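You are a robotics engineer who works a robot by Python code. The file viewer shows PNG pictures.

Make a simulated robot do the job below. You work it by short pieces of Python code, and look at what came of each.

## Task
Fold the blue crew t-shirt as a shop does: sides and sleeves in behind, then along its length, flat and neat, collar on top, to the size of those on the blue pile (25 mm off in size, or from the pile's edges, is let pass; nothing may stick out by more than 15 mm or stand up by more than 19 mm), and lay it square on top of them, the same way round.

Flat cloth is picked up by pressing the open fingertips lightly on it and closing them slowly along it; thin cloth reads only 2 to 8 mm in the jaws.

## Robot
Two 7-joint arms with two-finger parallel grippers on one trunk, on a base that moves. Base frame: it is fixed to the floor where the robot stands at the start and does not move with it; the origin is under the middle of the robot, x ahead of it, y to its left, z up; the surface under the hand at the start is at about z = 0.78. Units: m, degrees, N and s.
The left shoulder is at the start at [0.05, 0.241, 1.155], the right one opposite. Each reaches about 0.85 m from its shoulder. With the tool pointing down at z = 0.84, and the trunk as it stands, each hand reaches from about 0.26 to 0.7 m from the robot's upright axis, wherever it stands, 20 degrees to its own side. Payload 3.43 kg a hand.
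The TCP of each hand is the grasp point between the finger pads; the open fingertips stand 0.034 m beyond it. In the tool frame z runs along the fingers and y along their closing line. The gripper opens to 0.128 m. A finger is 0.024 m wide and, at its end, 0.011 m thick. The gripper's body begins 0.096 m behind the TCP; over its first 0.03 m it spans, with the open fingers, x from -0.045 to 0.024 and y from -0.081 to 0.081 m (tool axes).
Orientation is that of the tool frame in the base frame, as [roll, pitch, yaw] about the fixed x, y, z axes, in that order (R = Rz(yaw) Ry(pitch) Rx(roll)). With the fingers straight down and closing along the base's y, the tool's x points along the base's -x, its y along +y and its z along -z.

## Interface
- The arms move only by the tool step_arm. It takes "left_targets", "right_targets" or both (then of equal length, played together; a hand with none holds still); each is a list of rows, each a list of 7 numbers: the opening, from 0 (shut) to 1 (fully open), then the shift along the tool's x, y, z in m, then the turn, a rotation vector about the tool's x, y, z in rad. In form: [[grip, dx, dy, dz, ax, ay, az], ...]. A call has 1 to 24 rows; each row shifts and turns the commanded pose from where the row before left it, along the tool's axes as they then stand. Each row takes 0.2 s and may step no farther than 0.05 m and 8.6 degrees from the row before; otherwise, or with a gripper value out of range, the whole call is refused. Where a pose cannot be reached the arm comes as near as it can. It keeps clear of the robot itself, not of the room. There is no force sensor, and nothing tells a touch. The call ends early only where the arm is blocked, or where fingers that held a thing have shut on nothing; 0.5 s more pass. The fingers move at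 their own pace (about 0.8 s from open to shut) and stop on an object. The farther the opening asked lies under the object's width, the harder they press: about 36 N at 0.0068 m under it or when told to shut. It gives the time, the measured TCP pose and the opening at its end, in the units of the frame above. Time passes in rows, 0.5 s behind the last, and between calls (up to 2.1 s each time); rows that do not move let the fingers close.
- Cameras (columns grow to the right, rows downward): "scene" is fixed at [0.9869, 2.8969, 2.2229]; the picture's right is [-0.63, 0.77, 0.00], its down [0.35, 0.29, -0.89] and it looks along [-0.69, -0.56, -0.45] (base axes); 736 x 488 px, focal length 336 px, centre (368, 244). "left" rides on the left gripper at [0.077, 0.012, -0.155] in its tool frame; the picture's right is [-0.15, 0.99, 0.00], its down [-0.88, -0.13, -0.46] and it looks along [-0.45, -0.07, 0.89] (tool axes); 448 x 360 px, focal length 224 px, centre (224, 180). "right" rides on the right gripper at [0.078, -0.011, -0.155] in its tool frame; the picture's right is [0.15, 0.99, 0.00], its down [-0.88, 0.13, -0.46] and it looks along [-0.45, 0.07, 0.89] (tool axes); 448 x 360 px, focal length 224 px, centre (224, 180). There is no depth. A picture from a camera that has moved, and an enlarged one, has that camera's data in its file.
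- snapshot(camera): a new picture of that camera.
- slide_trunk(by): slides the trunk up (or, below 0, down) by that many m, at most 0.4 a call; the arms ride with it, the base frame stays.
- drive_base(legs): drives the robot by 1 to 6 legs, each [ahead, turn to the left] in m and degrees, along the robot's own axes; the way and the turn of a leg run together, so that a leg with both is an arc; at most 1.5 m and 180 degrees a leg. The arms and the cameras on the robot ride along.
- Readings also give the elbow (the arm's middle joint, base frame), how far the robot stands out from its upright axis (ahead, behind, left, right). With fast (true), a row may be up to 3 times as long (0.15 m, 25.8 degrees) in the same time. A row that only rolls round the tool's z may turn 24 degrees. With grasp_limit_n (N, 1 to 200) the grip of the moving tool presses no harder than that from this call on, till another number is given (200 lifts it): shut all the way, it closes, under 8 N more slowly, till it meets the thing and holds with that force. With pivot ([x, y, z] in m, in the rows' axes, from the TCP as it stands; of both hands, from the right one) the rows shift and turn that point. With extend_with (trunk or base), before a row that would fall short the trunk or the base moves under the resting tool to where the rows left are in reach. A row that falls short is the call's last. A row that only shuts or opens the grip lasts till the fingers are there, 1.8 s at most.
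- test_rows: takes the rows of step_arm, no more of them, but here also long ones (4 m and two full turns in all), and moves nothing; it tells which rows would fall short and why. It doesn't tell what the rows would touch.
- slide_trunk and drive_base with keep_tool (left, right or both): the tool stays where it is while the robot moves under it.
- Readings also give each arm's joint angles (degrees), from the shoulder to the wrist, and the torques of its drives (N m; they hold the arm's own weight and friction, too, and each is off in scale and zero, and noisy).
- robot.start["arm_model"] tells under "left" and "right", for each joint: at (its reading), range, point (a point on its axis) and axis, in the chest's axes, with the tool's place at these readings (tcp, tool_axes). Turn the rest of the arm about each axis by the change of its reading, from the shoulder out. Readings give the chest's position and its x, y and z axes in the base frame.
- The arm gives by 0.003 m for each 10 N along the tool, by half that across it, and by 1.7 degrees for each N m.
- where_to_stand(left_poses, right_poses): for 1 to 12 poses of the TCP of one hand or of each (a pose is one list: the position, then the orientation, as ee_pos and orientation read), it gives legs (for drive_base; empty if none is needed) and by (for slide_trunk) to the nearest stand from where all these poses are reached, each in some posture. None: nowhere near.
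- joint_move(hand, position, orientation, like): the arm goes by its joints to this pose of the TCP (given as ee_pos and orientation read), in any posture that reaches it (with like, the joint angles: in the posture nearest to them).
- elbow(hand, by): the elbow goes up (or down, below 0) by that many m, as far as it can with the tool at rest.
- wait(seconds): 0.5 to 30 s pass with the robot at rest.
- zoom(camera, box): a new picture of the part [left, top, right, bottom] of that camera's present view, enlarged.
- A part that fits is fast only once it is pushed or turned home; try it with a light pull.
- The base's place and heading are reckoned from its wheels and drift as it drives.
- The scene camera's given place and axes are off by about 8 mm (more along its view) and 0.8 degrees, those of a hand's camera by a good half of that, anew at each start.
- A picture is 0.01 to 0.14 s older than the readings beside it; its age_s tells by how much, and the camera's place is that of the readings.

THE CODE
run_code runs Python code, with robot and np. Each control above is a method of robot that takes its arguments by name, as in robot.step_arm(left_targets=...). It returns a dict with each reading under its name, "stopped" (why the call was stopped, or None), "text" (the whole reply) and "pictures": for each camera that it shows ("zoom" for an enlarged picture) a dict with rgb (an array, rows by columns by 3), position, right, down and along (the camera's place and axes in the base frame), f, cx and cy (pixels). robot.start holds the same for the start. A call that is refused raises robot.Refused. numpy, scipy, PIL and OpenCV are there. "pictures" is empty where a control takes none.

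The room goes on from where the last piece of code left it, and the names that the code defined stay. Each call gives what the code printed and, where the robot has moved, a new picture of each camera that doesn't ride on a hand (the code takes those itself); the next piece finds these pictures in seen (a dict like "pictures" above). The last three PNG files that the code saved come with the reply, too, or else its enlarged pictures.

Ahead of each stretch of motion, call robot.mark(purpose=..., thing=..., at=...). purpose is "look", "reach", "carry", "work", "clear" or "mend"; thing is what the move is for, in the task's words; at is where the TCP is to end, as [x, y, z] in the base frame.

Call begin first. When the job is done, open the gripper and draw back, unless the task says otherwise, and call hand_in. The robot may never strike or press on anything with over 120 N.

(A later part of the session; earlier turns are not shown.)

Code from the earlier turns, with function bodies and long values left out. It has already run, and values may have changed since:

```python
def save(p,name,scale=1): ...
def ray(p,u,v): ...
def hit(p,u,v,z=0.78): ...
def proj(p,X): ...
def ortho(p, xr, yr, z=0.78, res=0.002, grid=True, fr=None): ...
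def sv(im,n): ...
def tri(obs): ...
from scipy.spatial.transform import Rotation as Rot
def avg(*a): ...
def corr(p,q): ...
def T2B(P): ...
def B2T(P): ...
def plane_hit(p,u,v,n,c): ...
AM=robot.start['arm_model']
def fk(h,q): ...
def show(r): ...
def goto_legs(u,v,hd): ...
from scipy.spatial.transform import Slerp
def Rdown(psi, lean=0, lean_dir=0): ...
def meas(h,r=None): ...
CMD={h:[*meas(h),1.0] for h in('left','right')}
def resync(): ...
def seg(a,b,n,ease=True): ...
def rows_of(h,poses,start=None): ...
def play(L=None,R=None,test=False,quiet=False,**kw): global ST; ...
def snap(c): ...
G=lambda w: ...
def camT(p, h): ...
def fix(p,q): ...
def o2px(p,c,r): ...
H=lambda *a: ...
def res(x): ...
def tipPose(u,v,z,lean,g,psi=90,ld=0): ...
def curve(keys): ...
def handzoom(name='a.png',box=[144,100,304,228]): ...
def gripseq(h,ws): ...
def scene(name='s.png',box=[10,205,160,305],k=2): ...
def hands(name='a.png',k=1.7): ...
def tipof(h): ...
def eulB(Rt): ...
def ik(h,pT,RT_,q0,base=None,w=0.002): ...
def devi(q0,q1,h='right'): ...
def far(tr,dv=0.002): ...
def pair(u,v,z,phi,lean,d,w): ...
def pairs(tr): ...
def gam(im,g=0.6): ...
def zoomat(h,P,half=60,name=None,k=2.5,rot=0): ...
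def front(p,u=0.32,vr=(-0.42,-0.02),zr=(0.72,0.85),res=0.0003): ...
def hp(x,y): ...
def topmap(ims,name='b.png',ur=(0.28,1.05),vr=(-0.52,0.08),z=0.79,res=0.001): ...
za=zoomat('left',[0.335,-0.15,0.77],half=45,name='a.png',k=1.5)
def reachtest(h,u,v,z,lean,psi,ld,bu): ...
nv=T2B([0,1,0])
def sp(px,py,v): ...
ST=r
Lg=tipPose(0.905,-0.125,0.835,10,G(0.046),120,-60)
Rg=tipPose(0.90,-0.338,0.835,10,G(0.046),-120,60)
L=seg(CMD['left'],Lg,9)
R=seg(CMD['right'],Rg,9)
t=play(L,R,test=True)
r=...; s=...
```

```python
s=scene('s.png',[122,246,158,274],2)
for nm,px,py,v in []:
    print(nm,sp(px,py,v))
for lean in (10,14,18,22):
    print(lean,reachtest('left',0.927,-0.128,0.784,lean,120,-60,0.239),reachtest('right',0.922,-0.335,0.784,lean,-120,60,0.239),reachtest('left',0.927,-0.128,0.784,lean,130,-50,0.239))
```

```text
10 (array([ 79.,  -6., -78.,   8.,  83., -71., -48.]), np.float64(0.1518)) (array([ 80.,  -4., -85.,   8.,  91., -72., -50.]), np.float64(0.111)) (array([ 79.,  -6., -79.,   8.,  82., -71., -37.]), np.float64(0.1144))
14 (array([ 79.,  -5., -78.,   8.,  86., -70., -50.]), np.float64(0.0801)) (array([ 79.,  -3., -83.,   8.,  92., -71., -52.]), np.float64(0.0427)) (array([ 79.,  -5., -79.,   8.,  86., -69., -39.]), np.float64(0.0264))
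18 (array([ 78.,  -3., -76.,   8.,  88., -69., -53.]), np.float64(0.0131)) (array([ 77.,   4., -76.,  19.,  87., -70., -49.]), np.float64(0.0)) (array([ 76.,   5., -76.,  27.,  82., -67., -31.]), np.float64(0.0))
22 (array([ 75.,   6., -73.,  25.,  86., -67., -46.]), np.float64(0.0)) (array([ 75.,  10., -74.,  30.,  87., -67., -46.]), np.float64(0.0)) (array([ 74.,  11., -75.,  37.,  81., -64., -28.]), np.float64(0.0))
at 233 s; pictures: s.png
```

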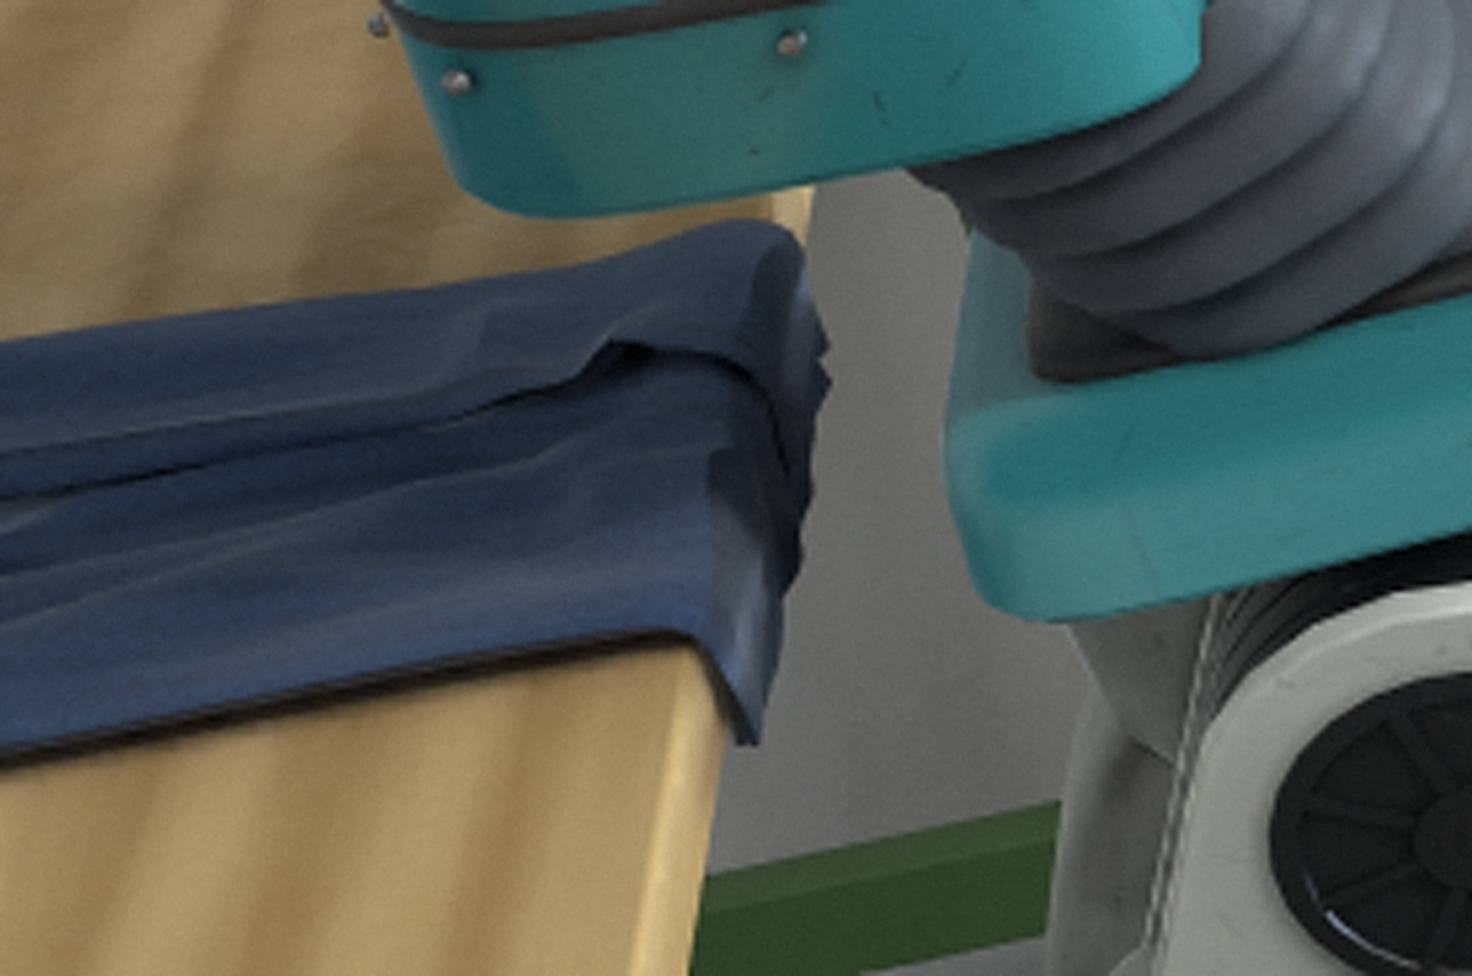

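```python
for lean in (13,15,17):
    print(lean,reachtest('left',0.922,-0.135,0.784,lean,125,-55,0.239),reachtest('right',0.917,-0.327,0.784,lean,-125,55,0.239))
ln=17
dz=0.012*np.sin(np.radians(ln))
Lg=tipPose(0.921,-0.135,0.7812+dz,ln,G(0.046),125,-55);Rg=tipPose(0.917,-0.327,0.7812+dz,ln,G(0.046),-125,55)
Lm=tipPose(0.921,-0.135,0.806,ln,G(0.046),125,-55);Rm=tipPose(0.917,-0.327,0.806,ln,G(0.046),-125,55)
L=seg(CMD['left'],Lm,4,False)+seg(Lm,Lg,3)+[Lg];R=seg(CMD['right'],Rm,4,False)+seg(Rm,Rg,3)+[Rg]
t=play(L,R,test=True)
if 'every row' in t['text']:
    robot.mark(purpose='reach',thing='blue crew t-shirt',at=T2B(Lg[0]).tolist())
    r=play(L,R)
    ws=[0.038,0.03,0.022,0.014,0.006,0,0]
    r=play(gripseq('left',ws),gripseq('right',ws))
    a,b=hands();s=scene('s.png',[42,245,112,292],2)
```

```text
13 (array([ 79.,  -6., -79.,   8.,  86., -70., -43.]), np.float64(0.0471)) (array([ 79.,  -5., -79.,   8.,  86., -71., -45.]), np.float64(0.0071))
15 (array([ 79.,  -5., -77.,   8.,  85., -70., -45.]), np.float64(0.0074)) (array([ 77.,   3., -78.,  22.,  84., -71., -39.]), np.float64(0.0))
17 (array([ 77.,   2., -76.,  22.,  83., -69., -38.]), np.float64(0.0)) (array([ 76.,   7., -78.,  28.,  84., -69., -37.]), np.float64(0.0))
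every row is in reach
stopped: None t 234.7
left T [ 0.9156 -0.1268  0.8205] [179.8, 17.1, 101.5] w 0.0462 q [76.5, 2.9, -74.9, 23.8, 81.5, -69.3, -36.8] tq [16.44, -0.15, 1.38, 0.78, 0.05, 0.34, 0.05]
right T [ 0.9115 -0.3352  0.8206] [179.9, 17.2, -148.5] w 0.0447 q [76.2, 6.7, -76.2, 28.3, 83.3, -69.6, -36.8] tq [16.27, -0.28, 2.14, 1.71, 0.16, 0.29, -0.07]
base T [ 0.239 -0.218] -0.2 chest z 1.1542
left err mm [0.3 0.  3.3] deg [ 0.  -0.2  0.1]
right err mm [ 0.2 -0.1  3.4] deg [ 0.2 -0.   0.1]
stopped: None t 238.7
left T [ 0.9152 -0.128   0.8204] [180.0, 17.1, 101.2] w 0.0031 q [76.5, 2.5, -74.6, 23.2, 81.6, -69.5, -37.6] tq [16.4, 0.39, 1.05, 0.29, -0.22, 0.23, 0.03]
right T [ 0.9115 -0.3356  0.8206] [-179.9, 17.1, -148.6] w 0.002 q [76.1, 7.0, -76.2, 29.0, 82.8, -69.7, -36.1] tq [15.92, -0.14, 1.76, 0.94, 0.03, 0.03, -0.13]
base T [ 0.239 -0.218] -0.2 chest z 1.154
left err mm [-0.1 -1.1  3.2] deg [-0.1 -0.1 -0.3]
right err mm [ 0.2 -0.5  3.4] deg [ 0.  -0.1 -0.1]
at 239 s; pictures: scene, a.png, s.png
```

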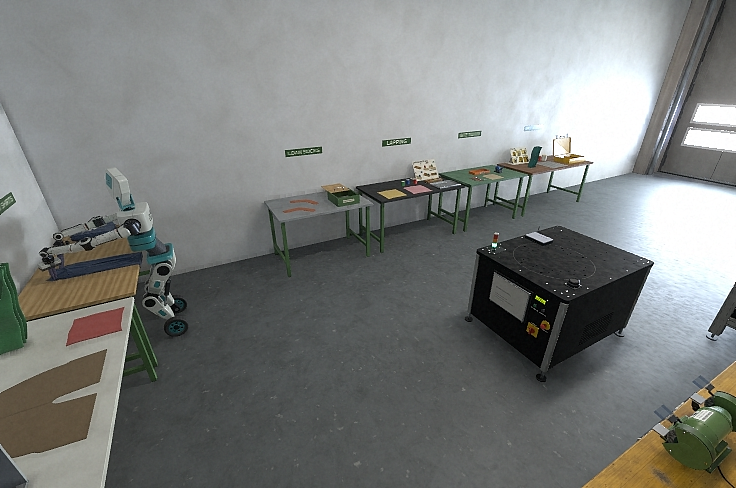

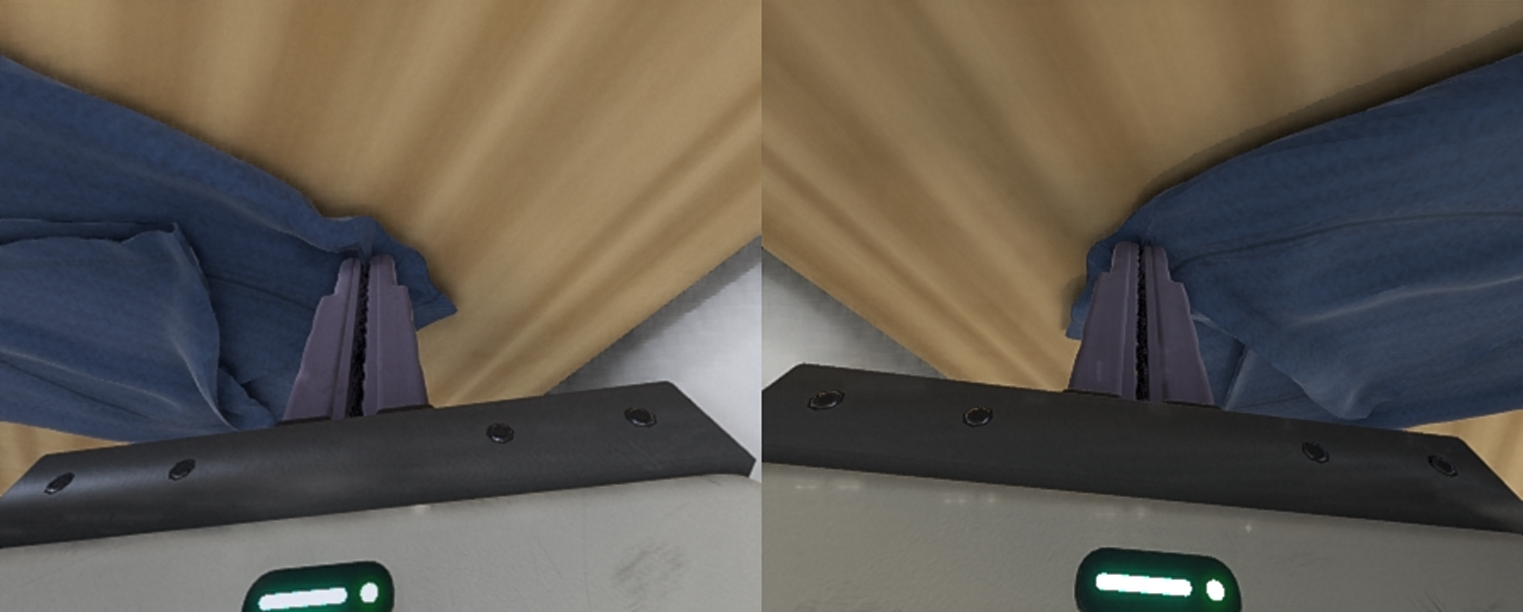

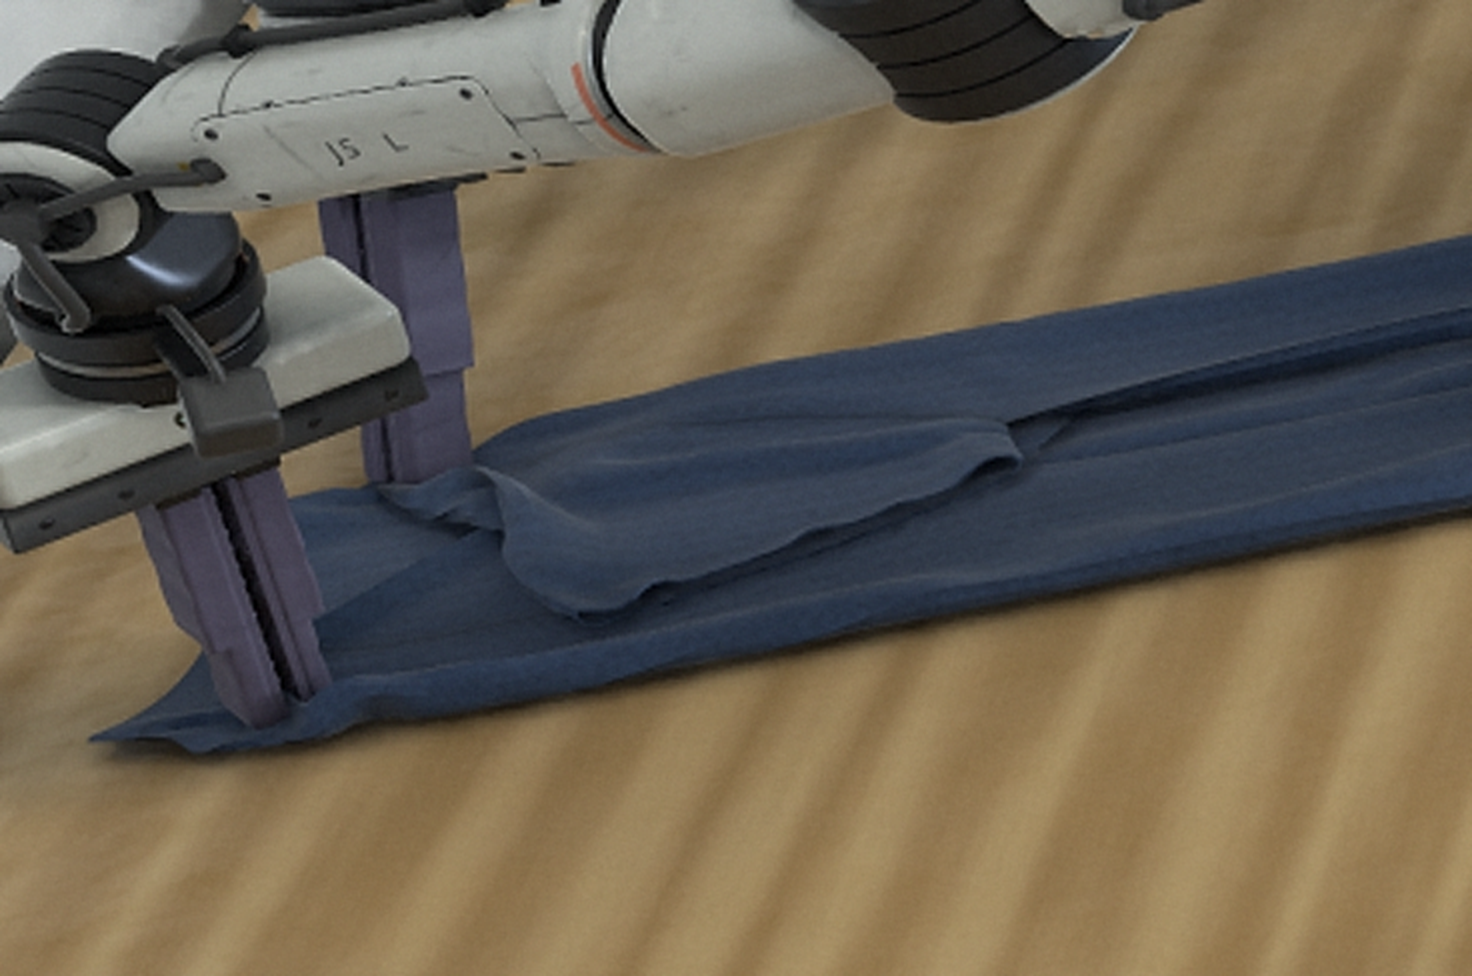

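```python
z1=zoomat('left',[0.921,-0.125,0.785],half=55,name='a.png',k=1.6)
z2=zoomat('right',[0.917,-0.335,0.785],half=55,name='b.png',k=1.6)
s=scene('s.png',[44,266,68,284],2)
```

```text
at 239 s; pictures: a.png, b.png, s.png
```

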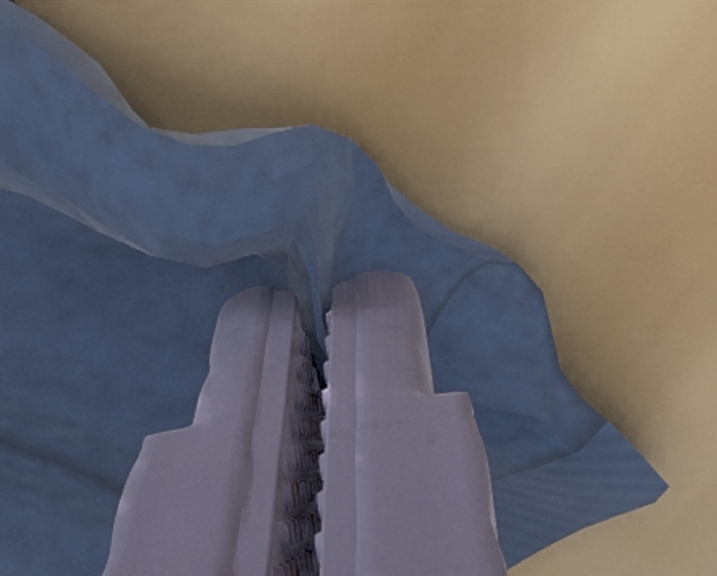

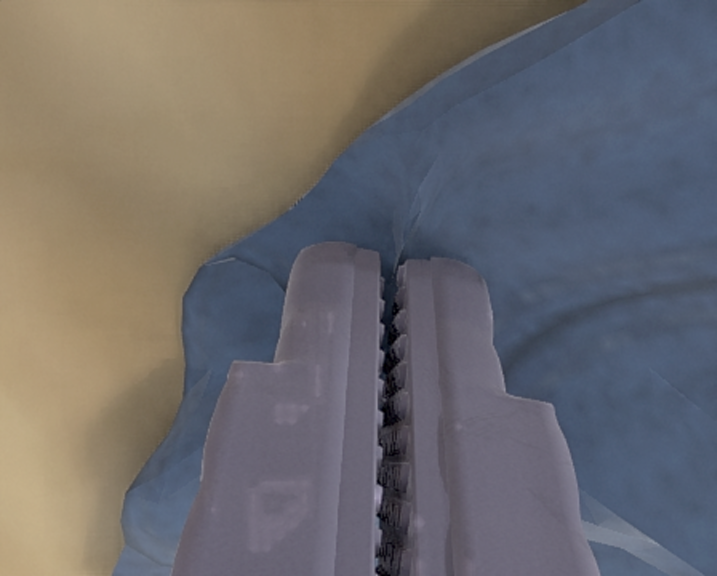

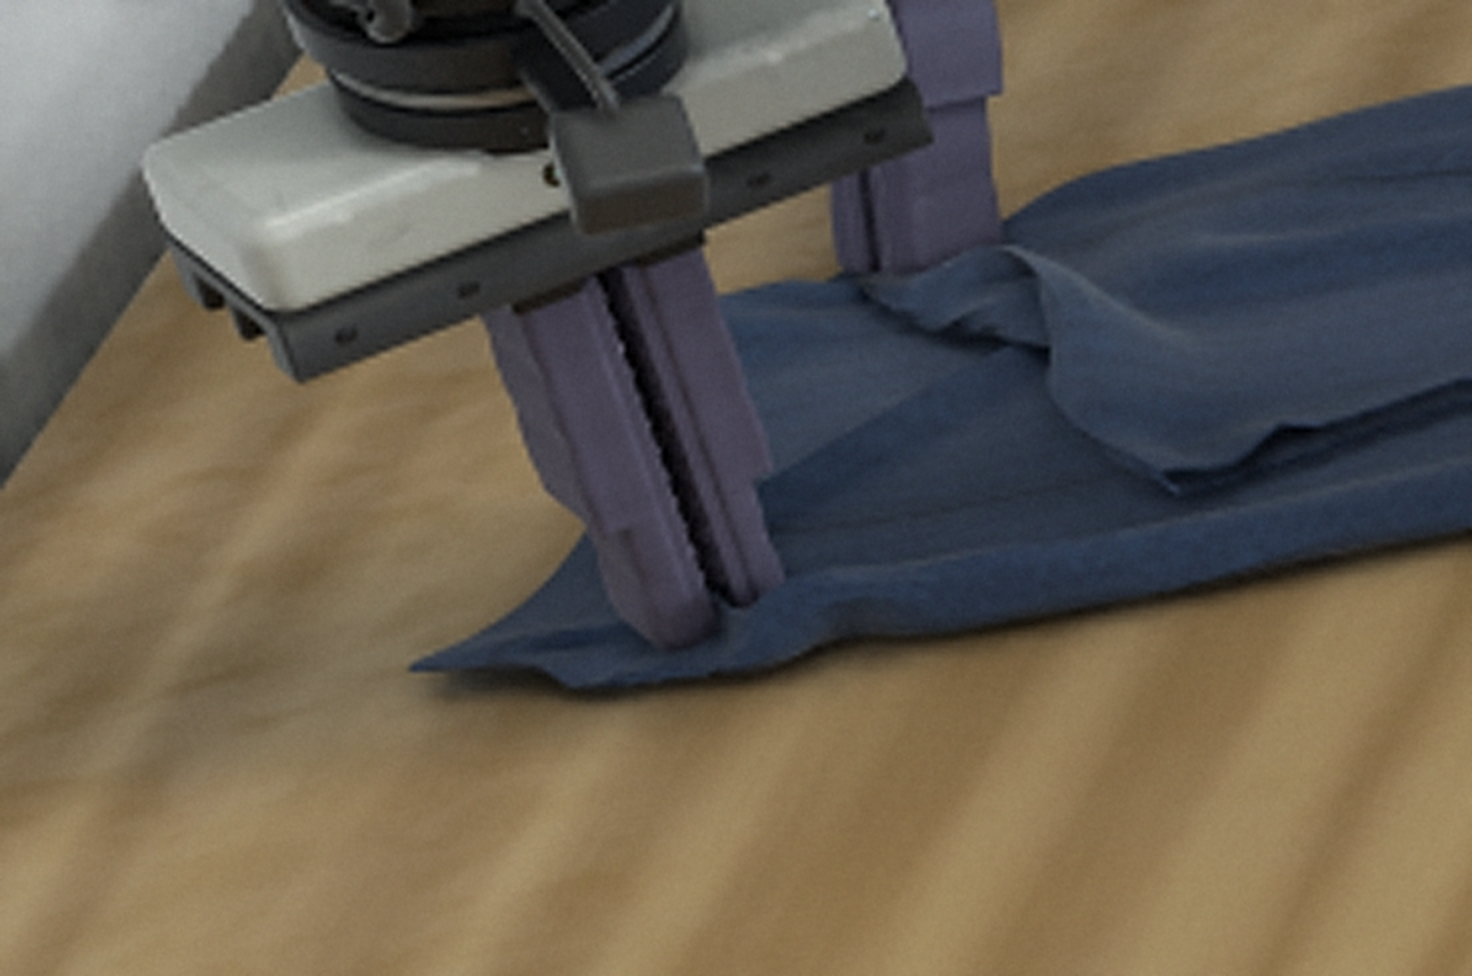

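```python
tr=curve([(0,0,0,17,125),(2,-0.006,0.014,17,125),(6,-0.04,0.045,14,120)])
L=[tipPose(0.921+k[0],-0.135,0.7847+k[1],k[2],0,k[3],-55) for k in tr];R=[tipPose(0.917+k[0],-0.327,0.7847+k[1],k[2],0,-k[3],55) for k in tr]
robot.mark(purpose='work',thing='blue crew t-shirt',at=T2B(L[-1][0]).tolist())
r=play(L,R)
a,b=hands();s=scene('s.png',[42,245,102,285],2)
```

```text
stopped: None t 240.4
left T [ 0.8765 -0.1279  0.8627] [178.8, 13.7, 96.2] w 0.0031 q [79.7, 14.2, -80.4, 50.1, 82.6, -76.0, -25.2] tq [18.66, -0.35, 4.32, 0.09, 0.09, 0.19, -0.01]
right T [ 0.8715 -0.3345  0.8632] [-178.7, 13.8, -143.5] w 0.0018 q [79.8, 17.5, -81.3, 53.6, 83.6, -75.6, -25.4] tq [16.76, -0.39, 5.01, 1.08, 0.25, 0.25, -0.14]
base T [ 0.239 -0.218] -0.2 chest z 1.1532
left err mm [0.3 0.4 0. ] deg [ 0.2  0.2 -0.1]
right err mm [-0.8 -0.7  0.5] deg [-0.2  0.  -0.1]
at 241 s; pictures: scene, a.png, s.png
```

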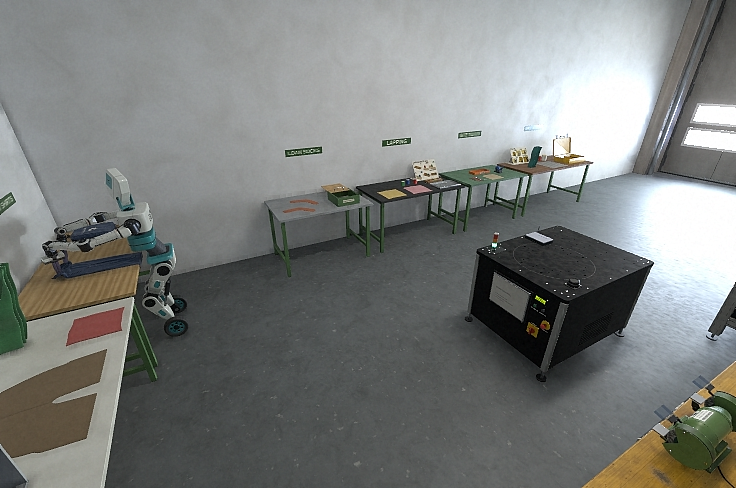

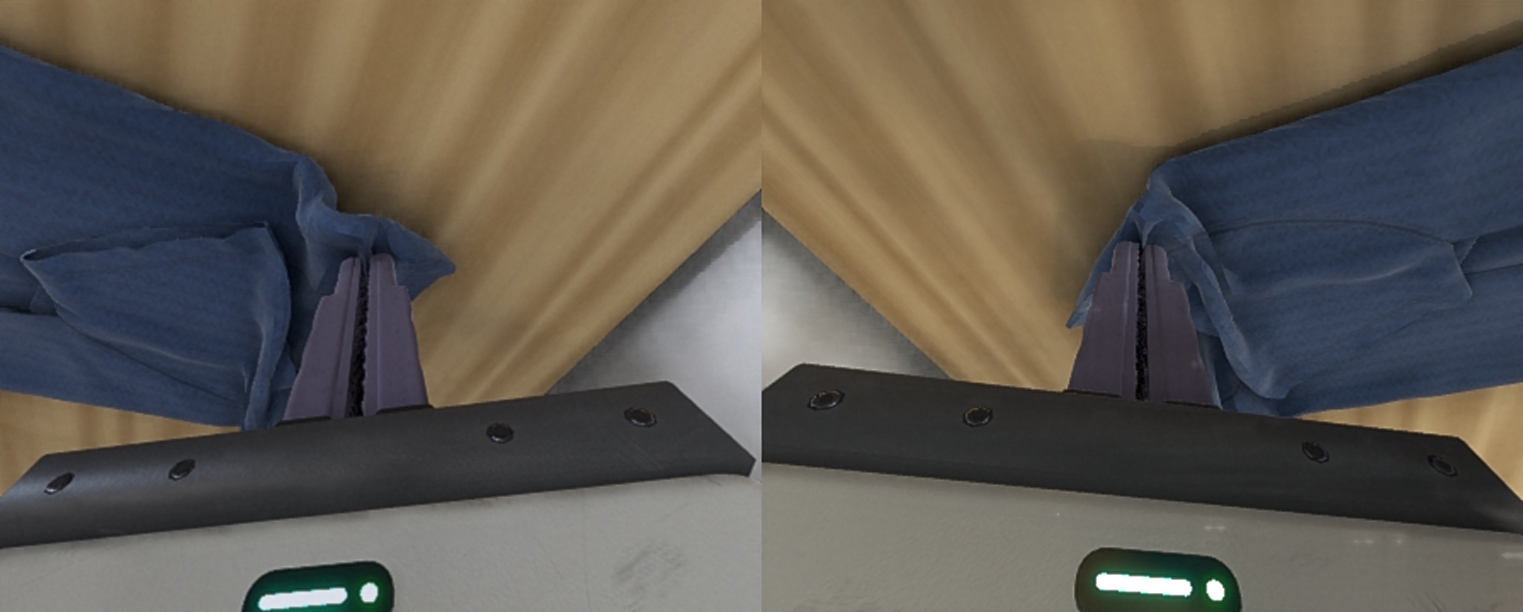

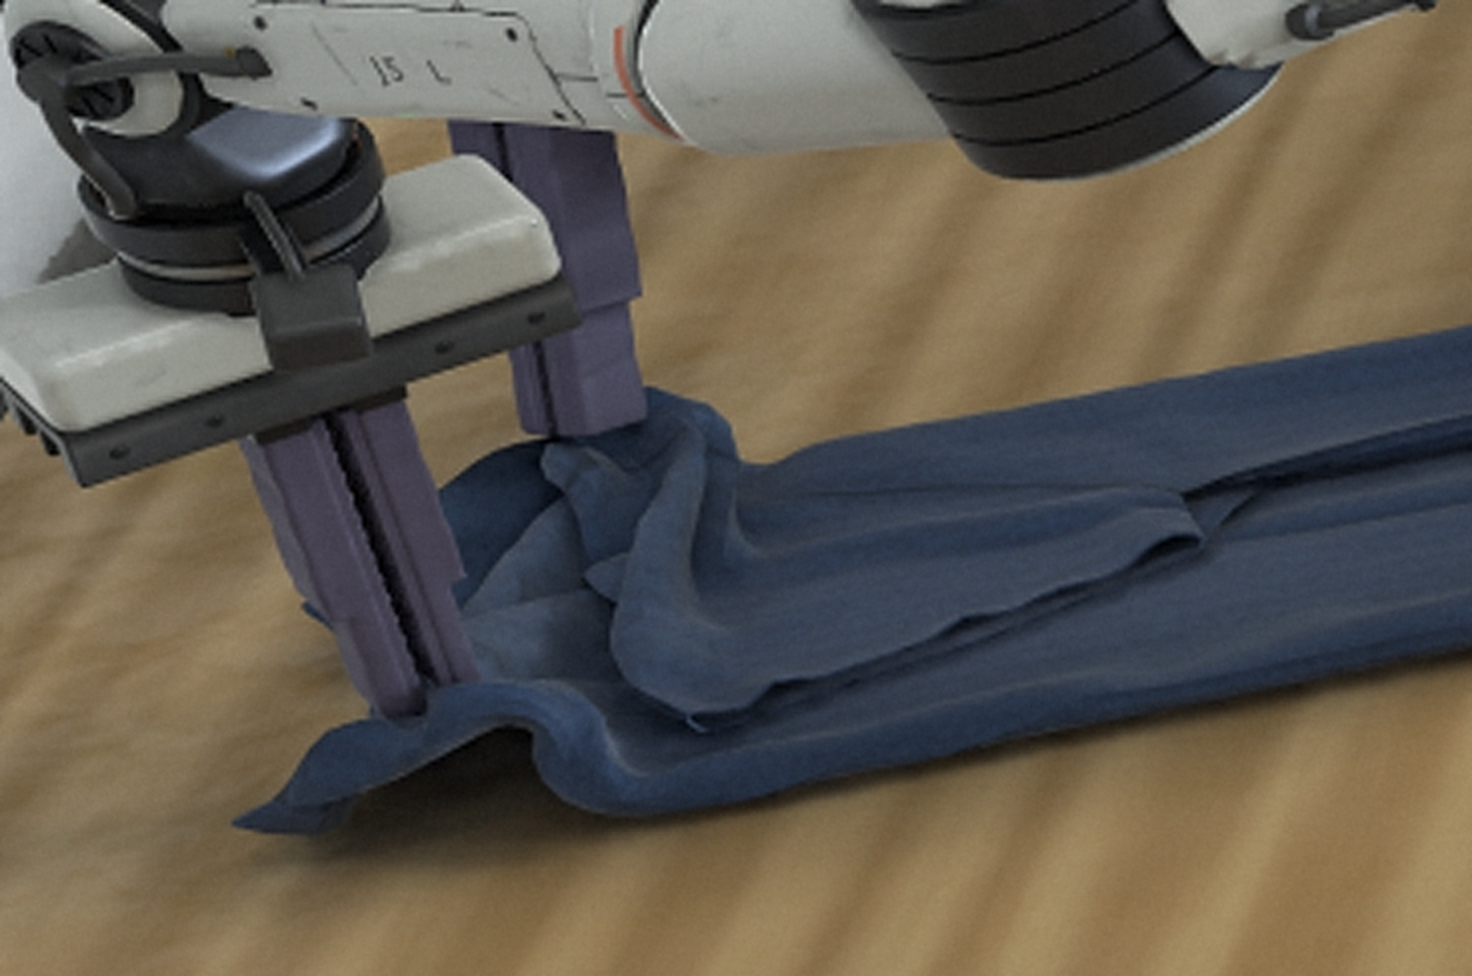

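```python
R0={'left':Rdown(125,17,-55),'right':Rdown(-125,17,55)}
def rigid(h,u,v,z,th,g=0):
    Rr=Rot.from_rotvec(np.array([0,-1,0])*np.radians(th)).as_matrix()@R0[h]
    return [np.array([u,v,z])-0.034*Rr[:,2],Rr,g]
def path(h,keys):
    # keys: (row,pose); tip follows a smooth curve, orientation slerped
    rows=[k[0] for k in keys];tips=[k[1][0]+0.034*k[1][1][:,2] for k in keys]
    tr=curve([(n,*t_,k[1][2]) for n,t_,k in zip(rows,tips,keys)]);sl=Slerp(rows,Rot.from_matrix([k[1][1] for k in keys]))
    out=[]
    for i,k in enumerate(tr):
        Rr=sl(rows[0]+i+1).as_matrix();out.append([k[:3]-0.034*Rr[:,2],Rr,float(np.clip(k[3],0,1))])
    return out
P={}
for h,v,du in (('left',-0.133,0),('right',-0.329,-0.003)):
    P[h]=path(h,[(0,CMD[h]),(4,rigid(h,0.872+du,v,0.872,18)),(8,rigid(h,0.84+du,v,0.92,40)),(13,rigid(h,0.79+du,v,0.968,64))])
t=play(P['left'],P['right'],test=True)
if 'every row' in t['text']:
    robot.mark(purpose='work',thing='blue crew t-shirt',at=T2B(P['left'][-1][0]).tolist())
    r=play(P['left'],P['right'])
    a,b=hands();s=scene('s.png',[40,215,150,295],2)
```

```text
every row is in reach
stopped: None t 244.0
left T [ 0.7577 -0.1249  0.9775] [110.0, 38.6, 64.7] w 0.0031 q [64.5, 46.1, -88.7, 131.2, -8.7, -71.3, 36.3] tq [11.13, 0.85, 5.33, 1.39, -1.13, 0.2, -0.01]
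right T [ 0.7549 -0.3372  0.9782] [-110.1, 38.2, -111.9] w 0.0013 q [63.9, 50.3, -87.9, 132.7, -8.4, -68.1, 35.7] tq [10.41, 1.3, 4.35, 1.78, -1.1, 0.19, -0.12]
base T [ 0.239 -0.218] -0.2 chest z 1.1539
left err mm [-0.6 -0.   0.4] deg [-0.2 -0.  -0.1]
right err mm [-0.4 -0.   1.1] deg [-0.2  0.   0. ]
at 245 s; pictures: scene, a.png, s.png
```

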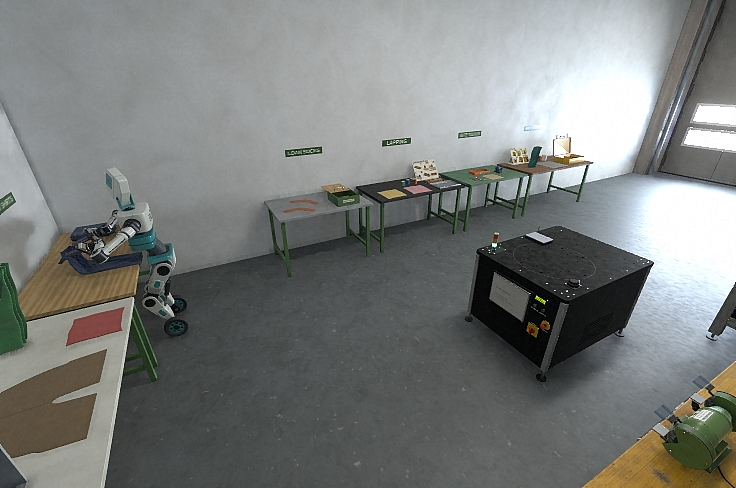

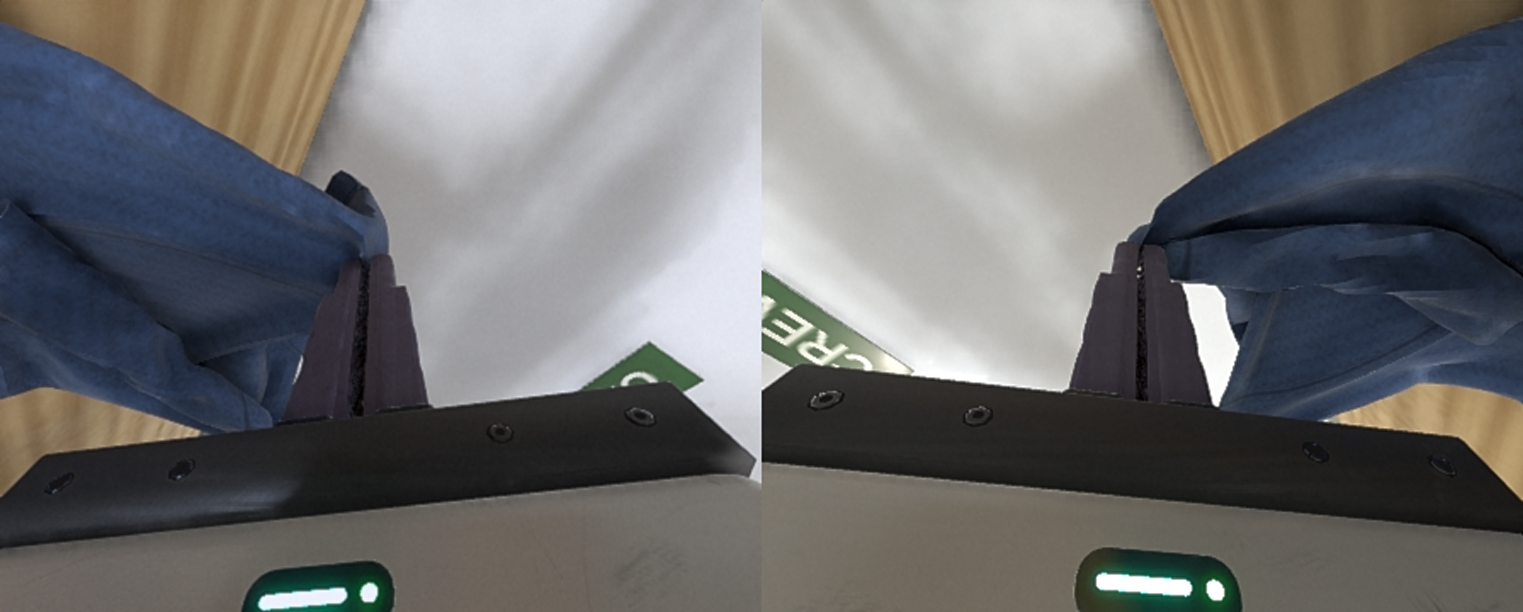

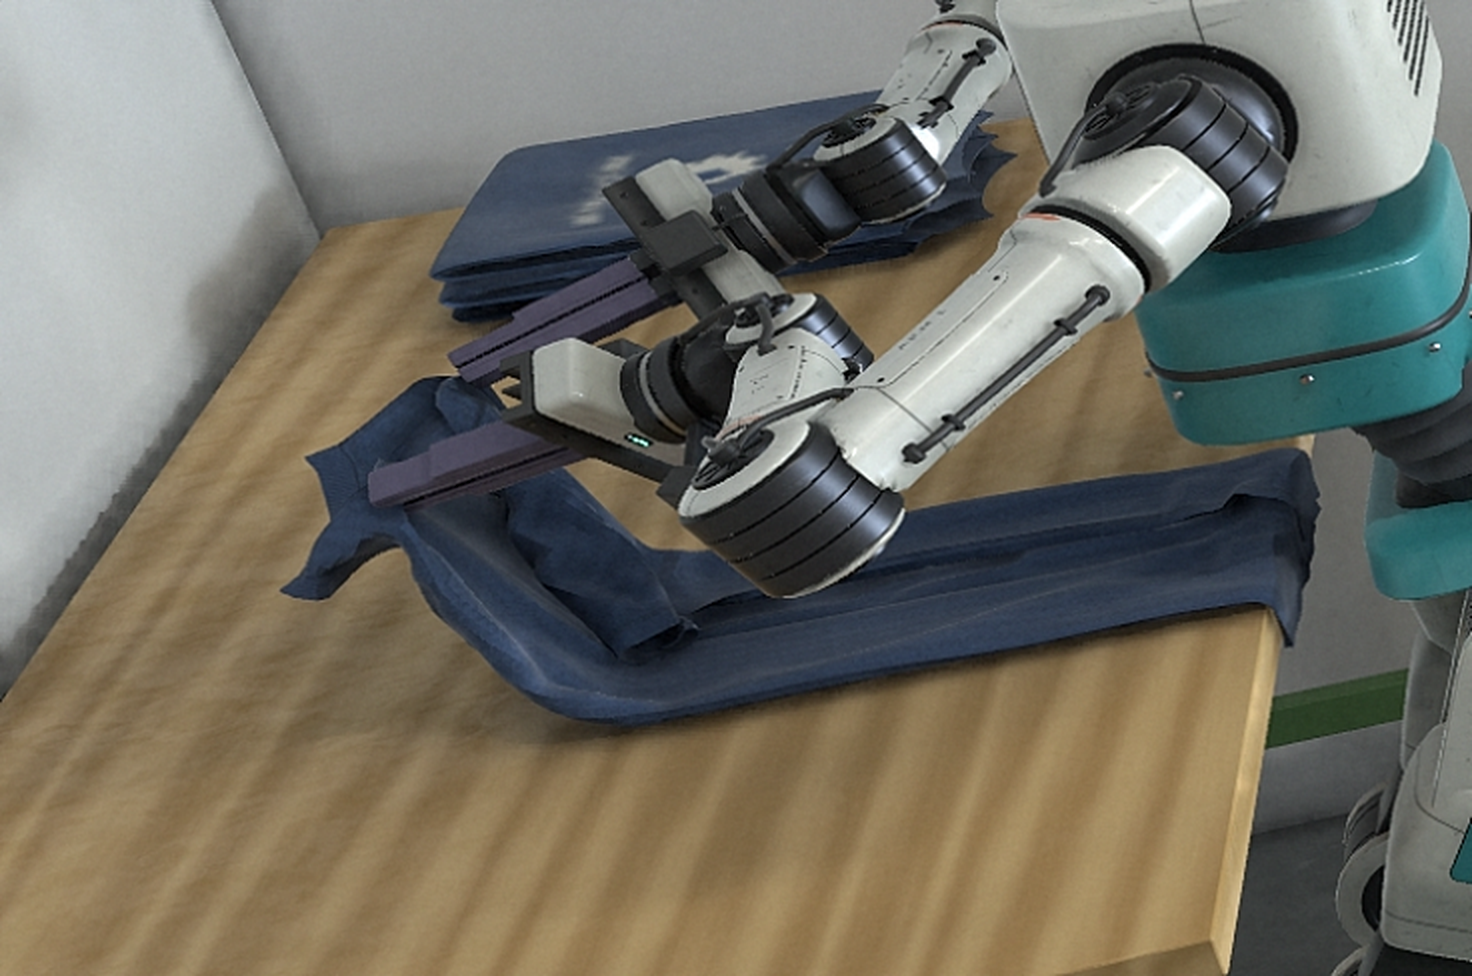

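```python
z2=zoomat('right',tipof('right'),half=45,name='b.png',k=2)
z1=zoomat('left',tipof('left'),half=45,name='a.png',k=2)
s=scene('s.png',[52,236,100,276],2)
```

```text
at 245 s; pictures: b.png, a.png, s.png
```

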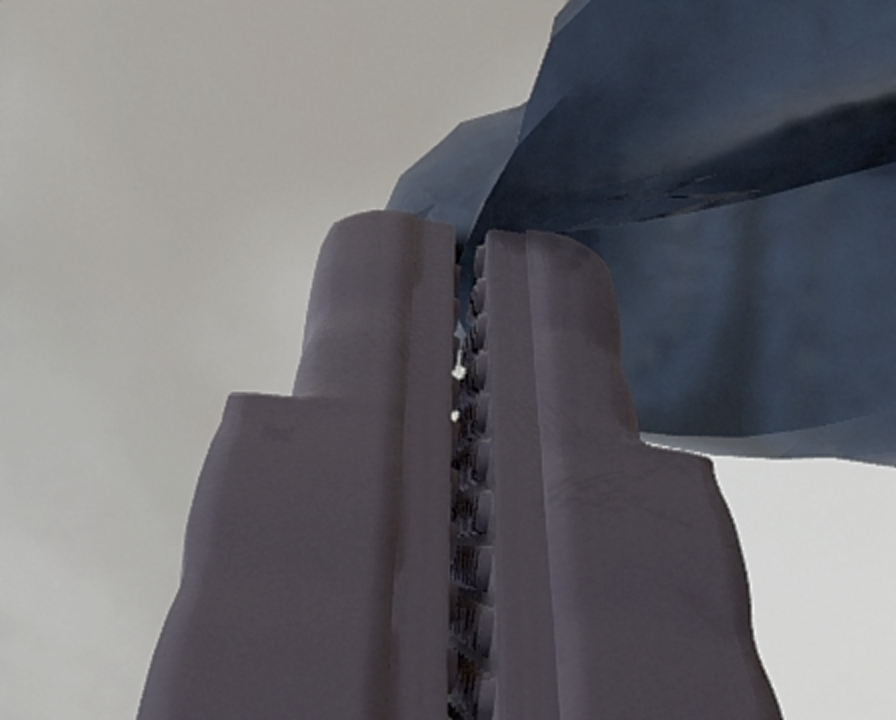

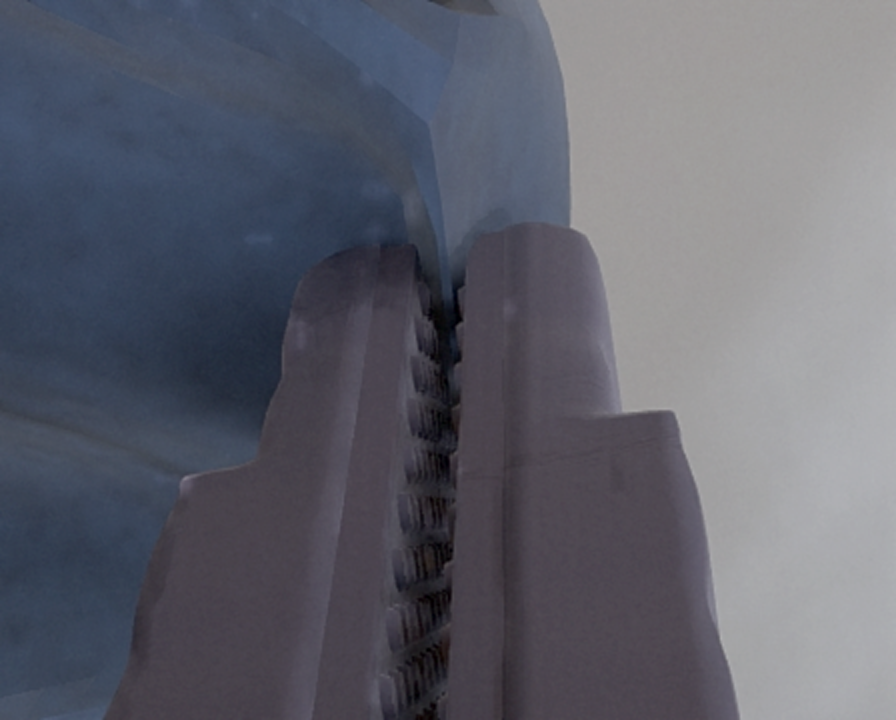

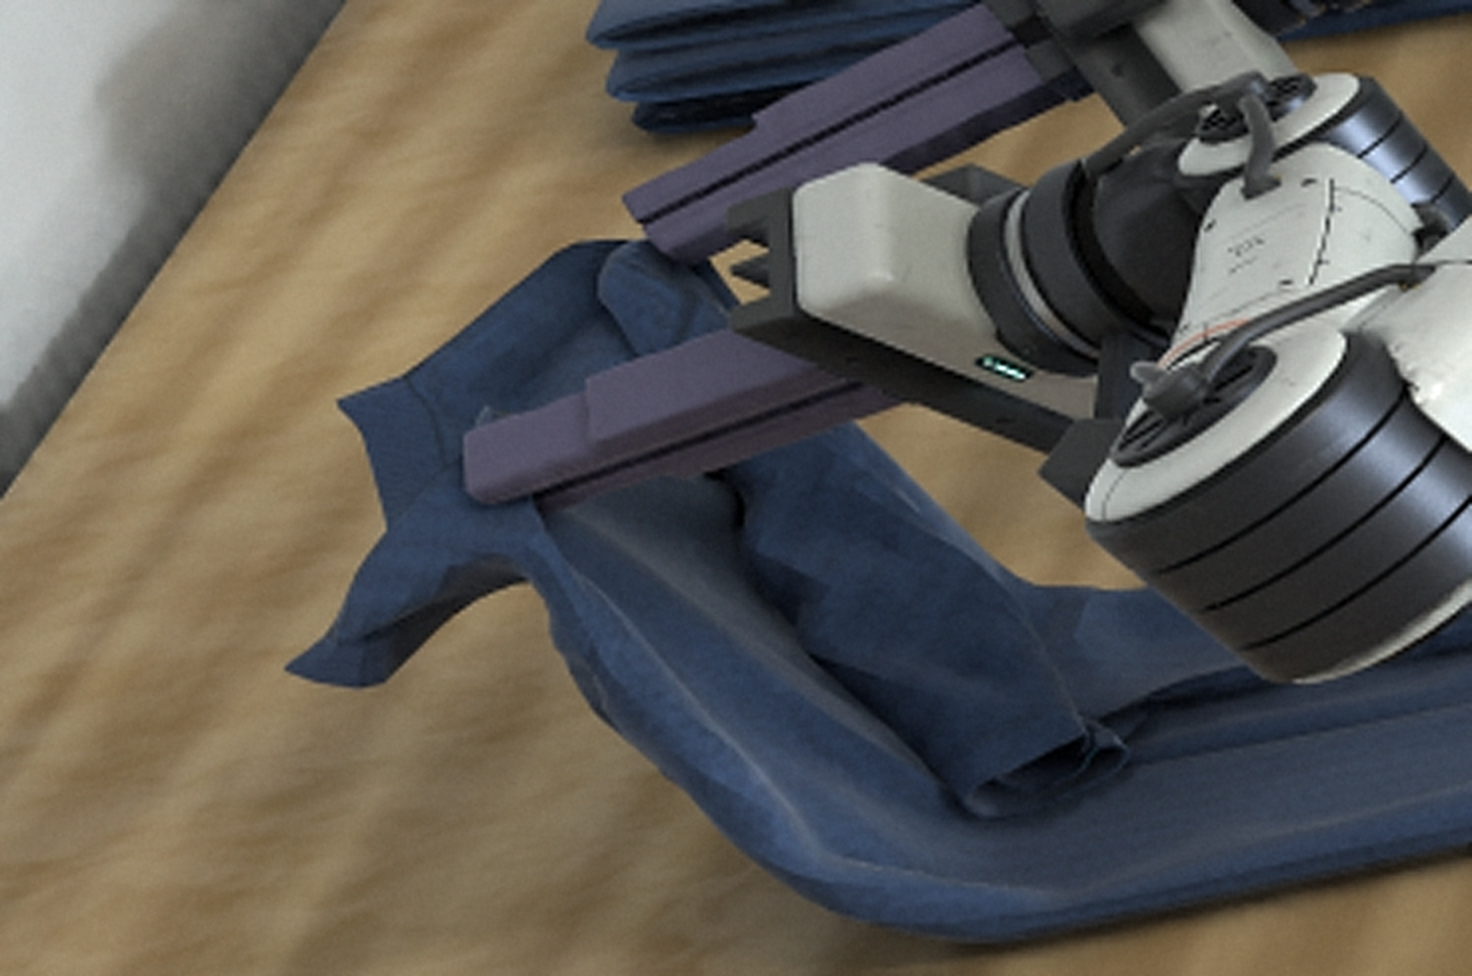

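```python
robot.mark(purpose='work',thing='blue crew t-shirt',at=T2B(CMD['left'][0]).tolist())
r=robot.drive_base(legs=[[-0.315,0]],keep_tool='both');ST=r;resync();show(r)
print(tipof('left'),tipof('right'))
a,b=hands();s=scene('s.png',[40,215,150,295],2)
```

```text
stopped: None t 251.8
left T [ 0.7658 -0.1176  0.9768] [110.1, 38.5, 65.2] w 0.0031 q [78.6, 11.9, -90.0, 41.7, 15.8, -16.7, 22.3] tq [20.18, -0.18, 4.14, -0.56, -0.52, 0.32, 0.03]
right T [ 0.7641 -0.3299  0.9779] [-110.1, 38.2, -111.4] w 0.0013 q [78.9, 15.1, -90.6, 44.5, 17.4, -15.8, 20.9] tq [18.66, -0.07, 3.94, 0.45, -0.26, 0.32, -0.17]
base T [-0.071 -0.218] 0.1 chest z 1.1546
[ 0.79760463 -0.12559897  0.96765567] [ 0.79577312 -0.32144284  0.96871771]
at 252 s; pictures: scene, a.png, s.png
```

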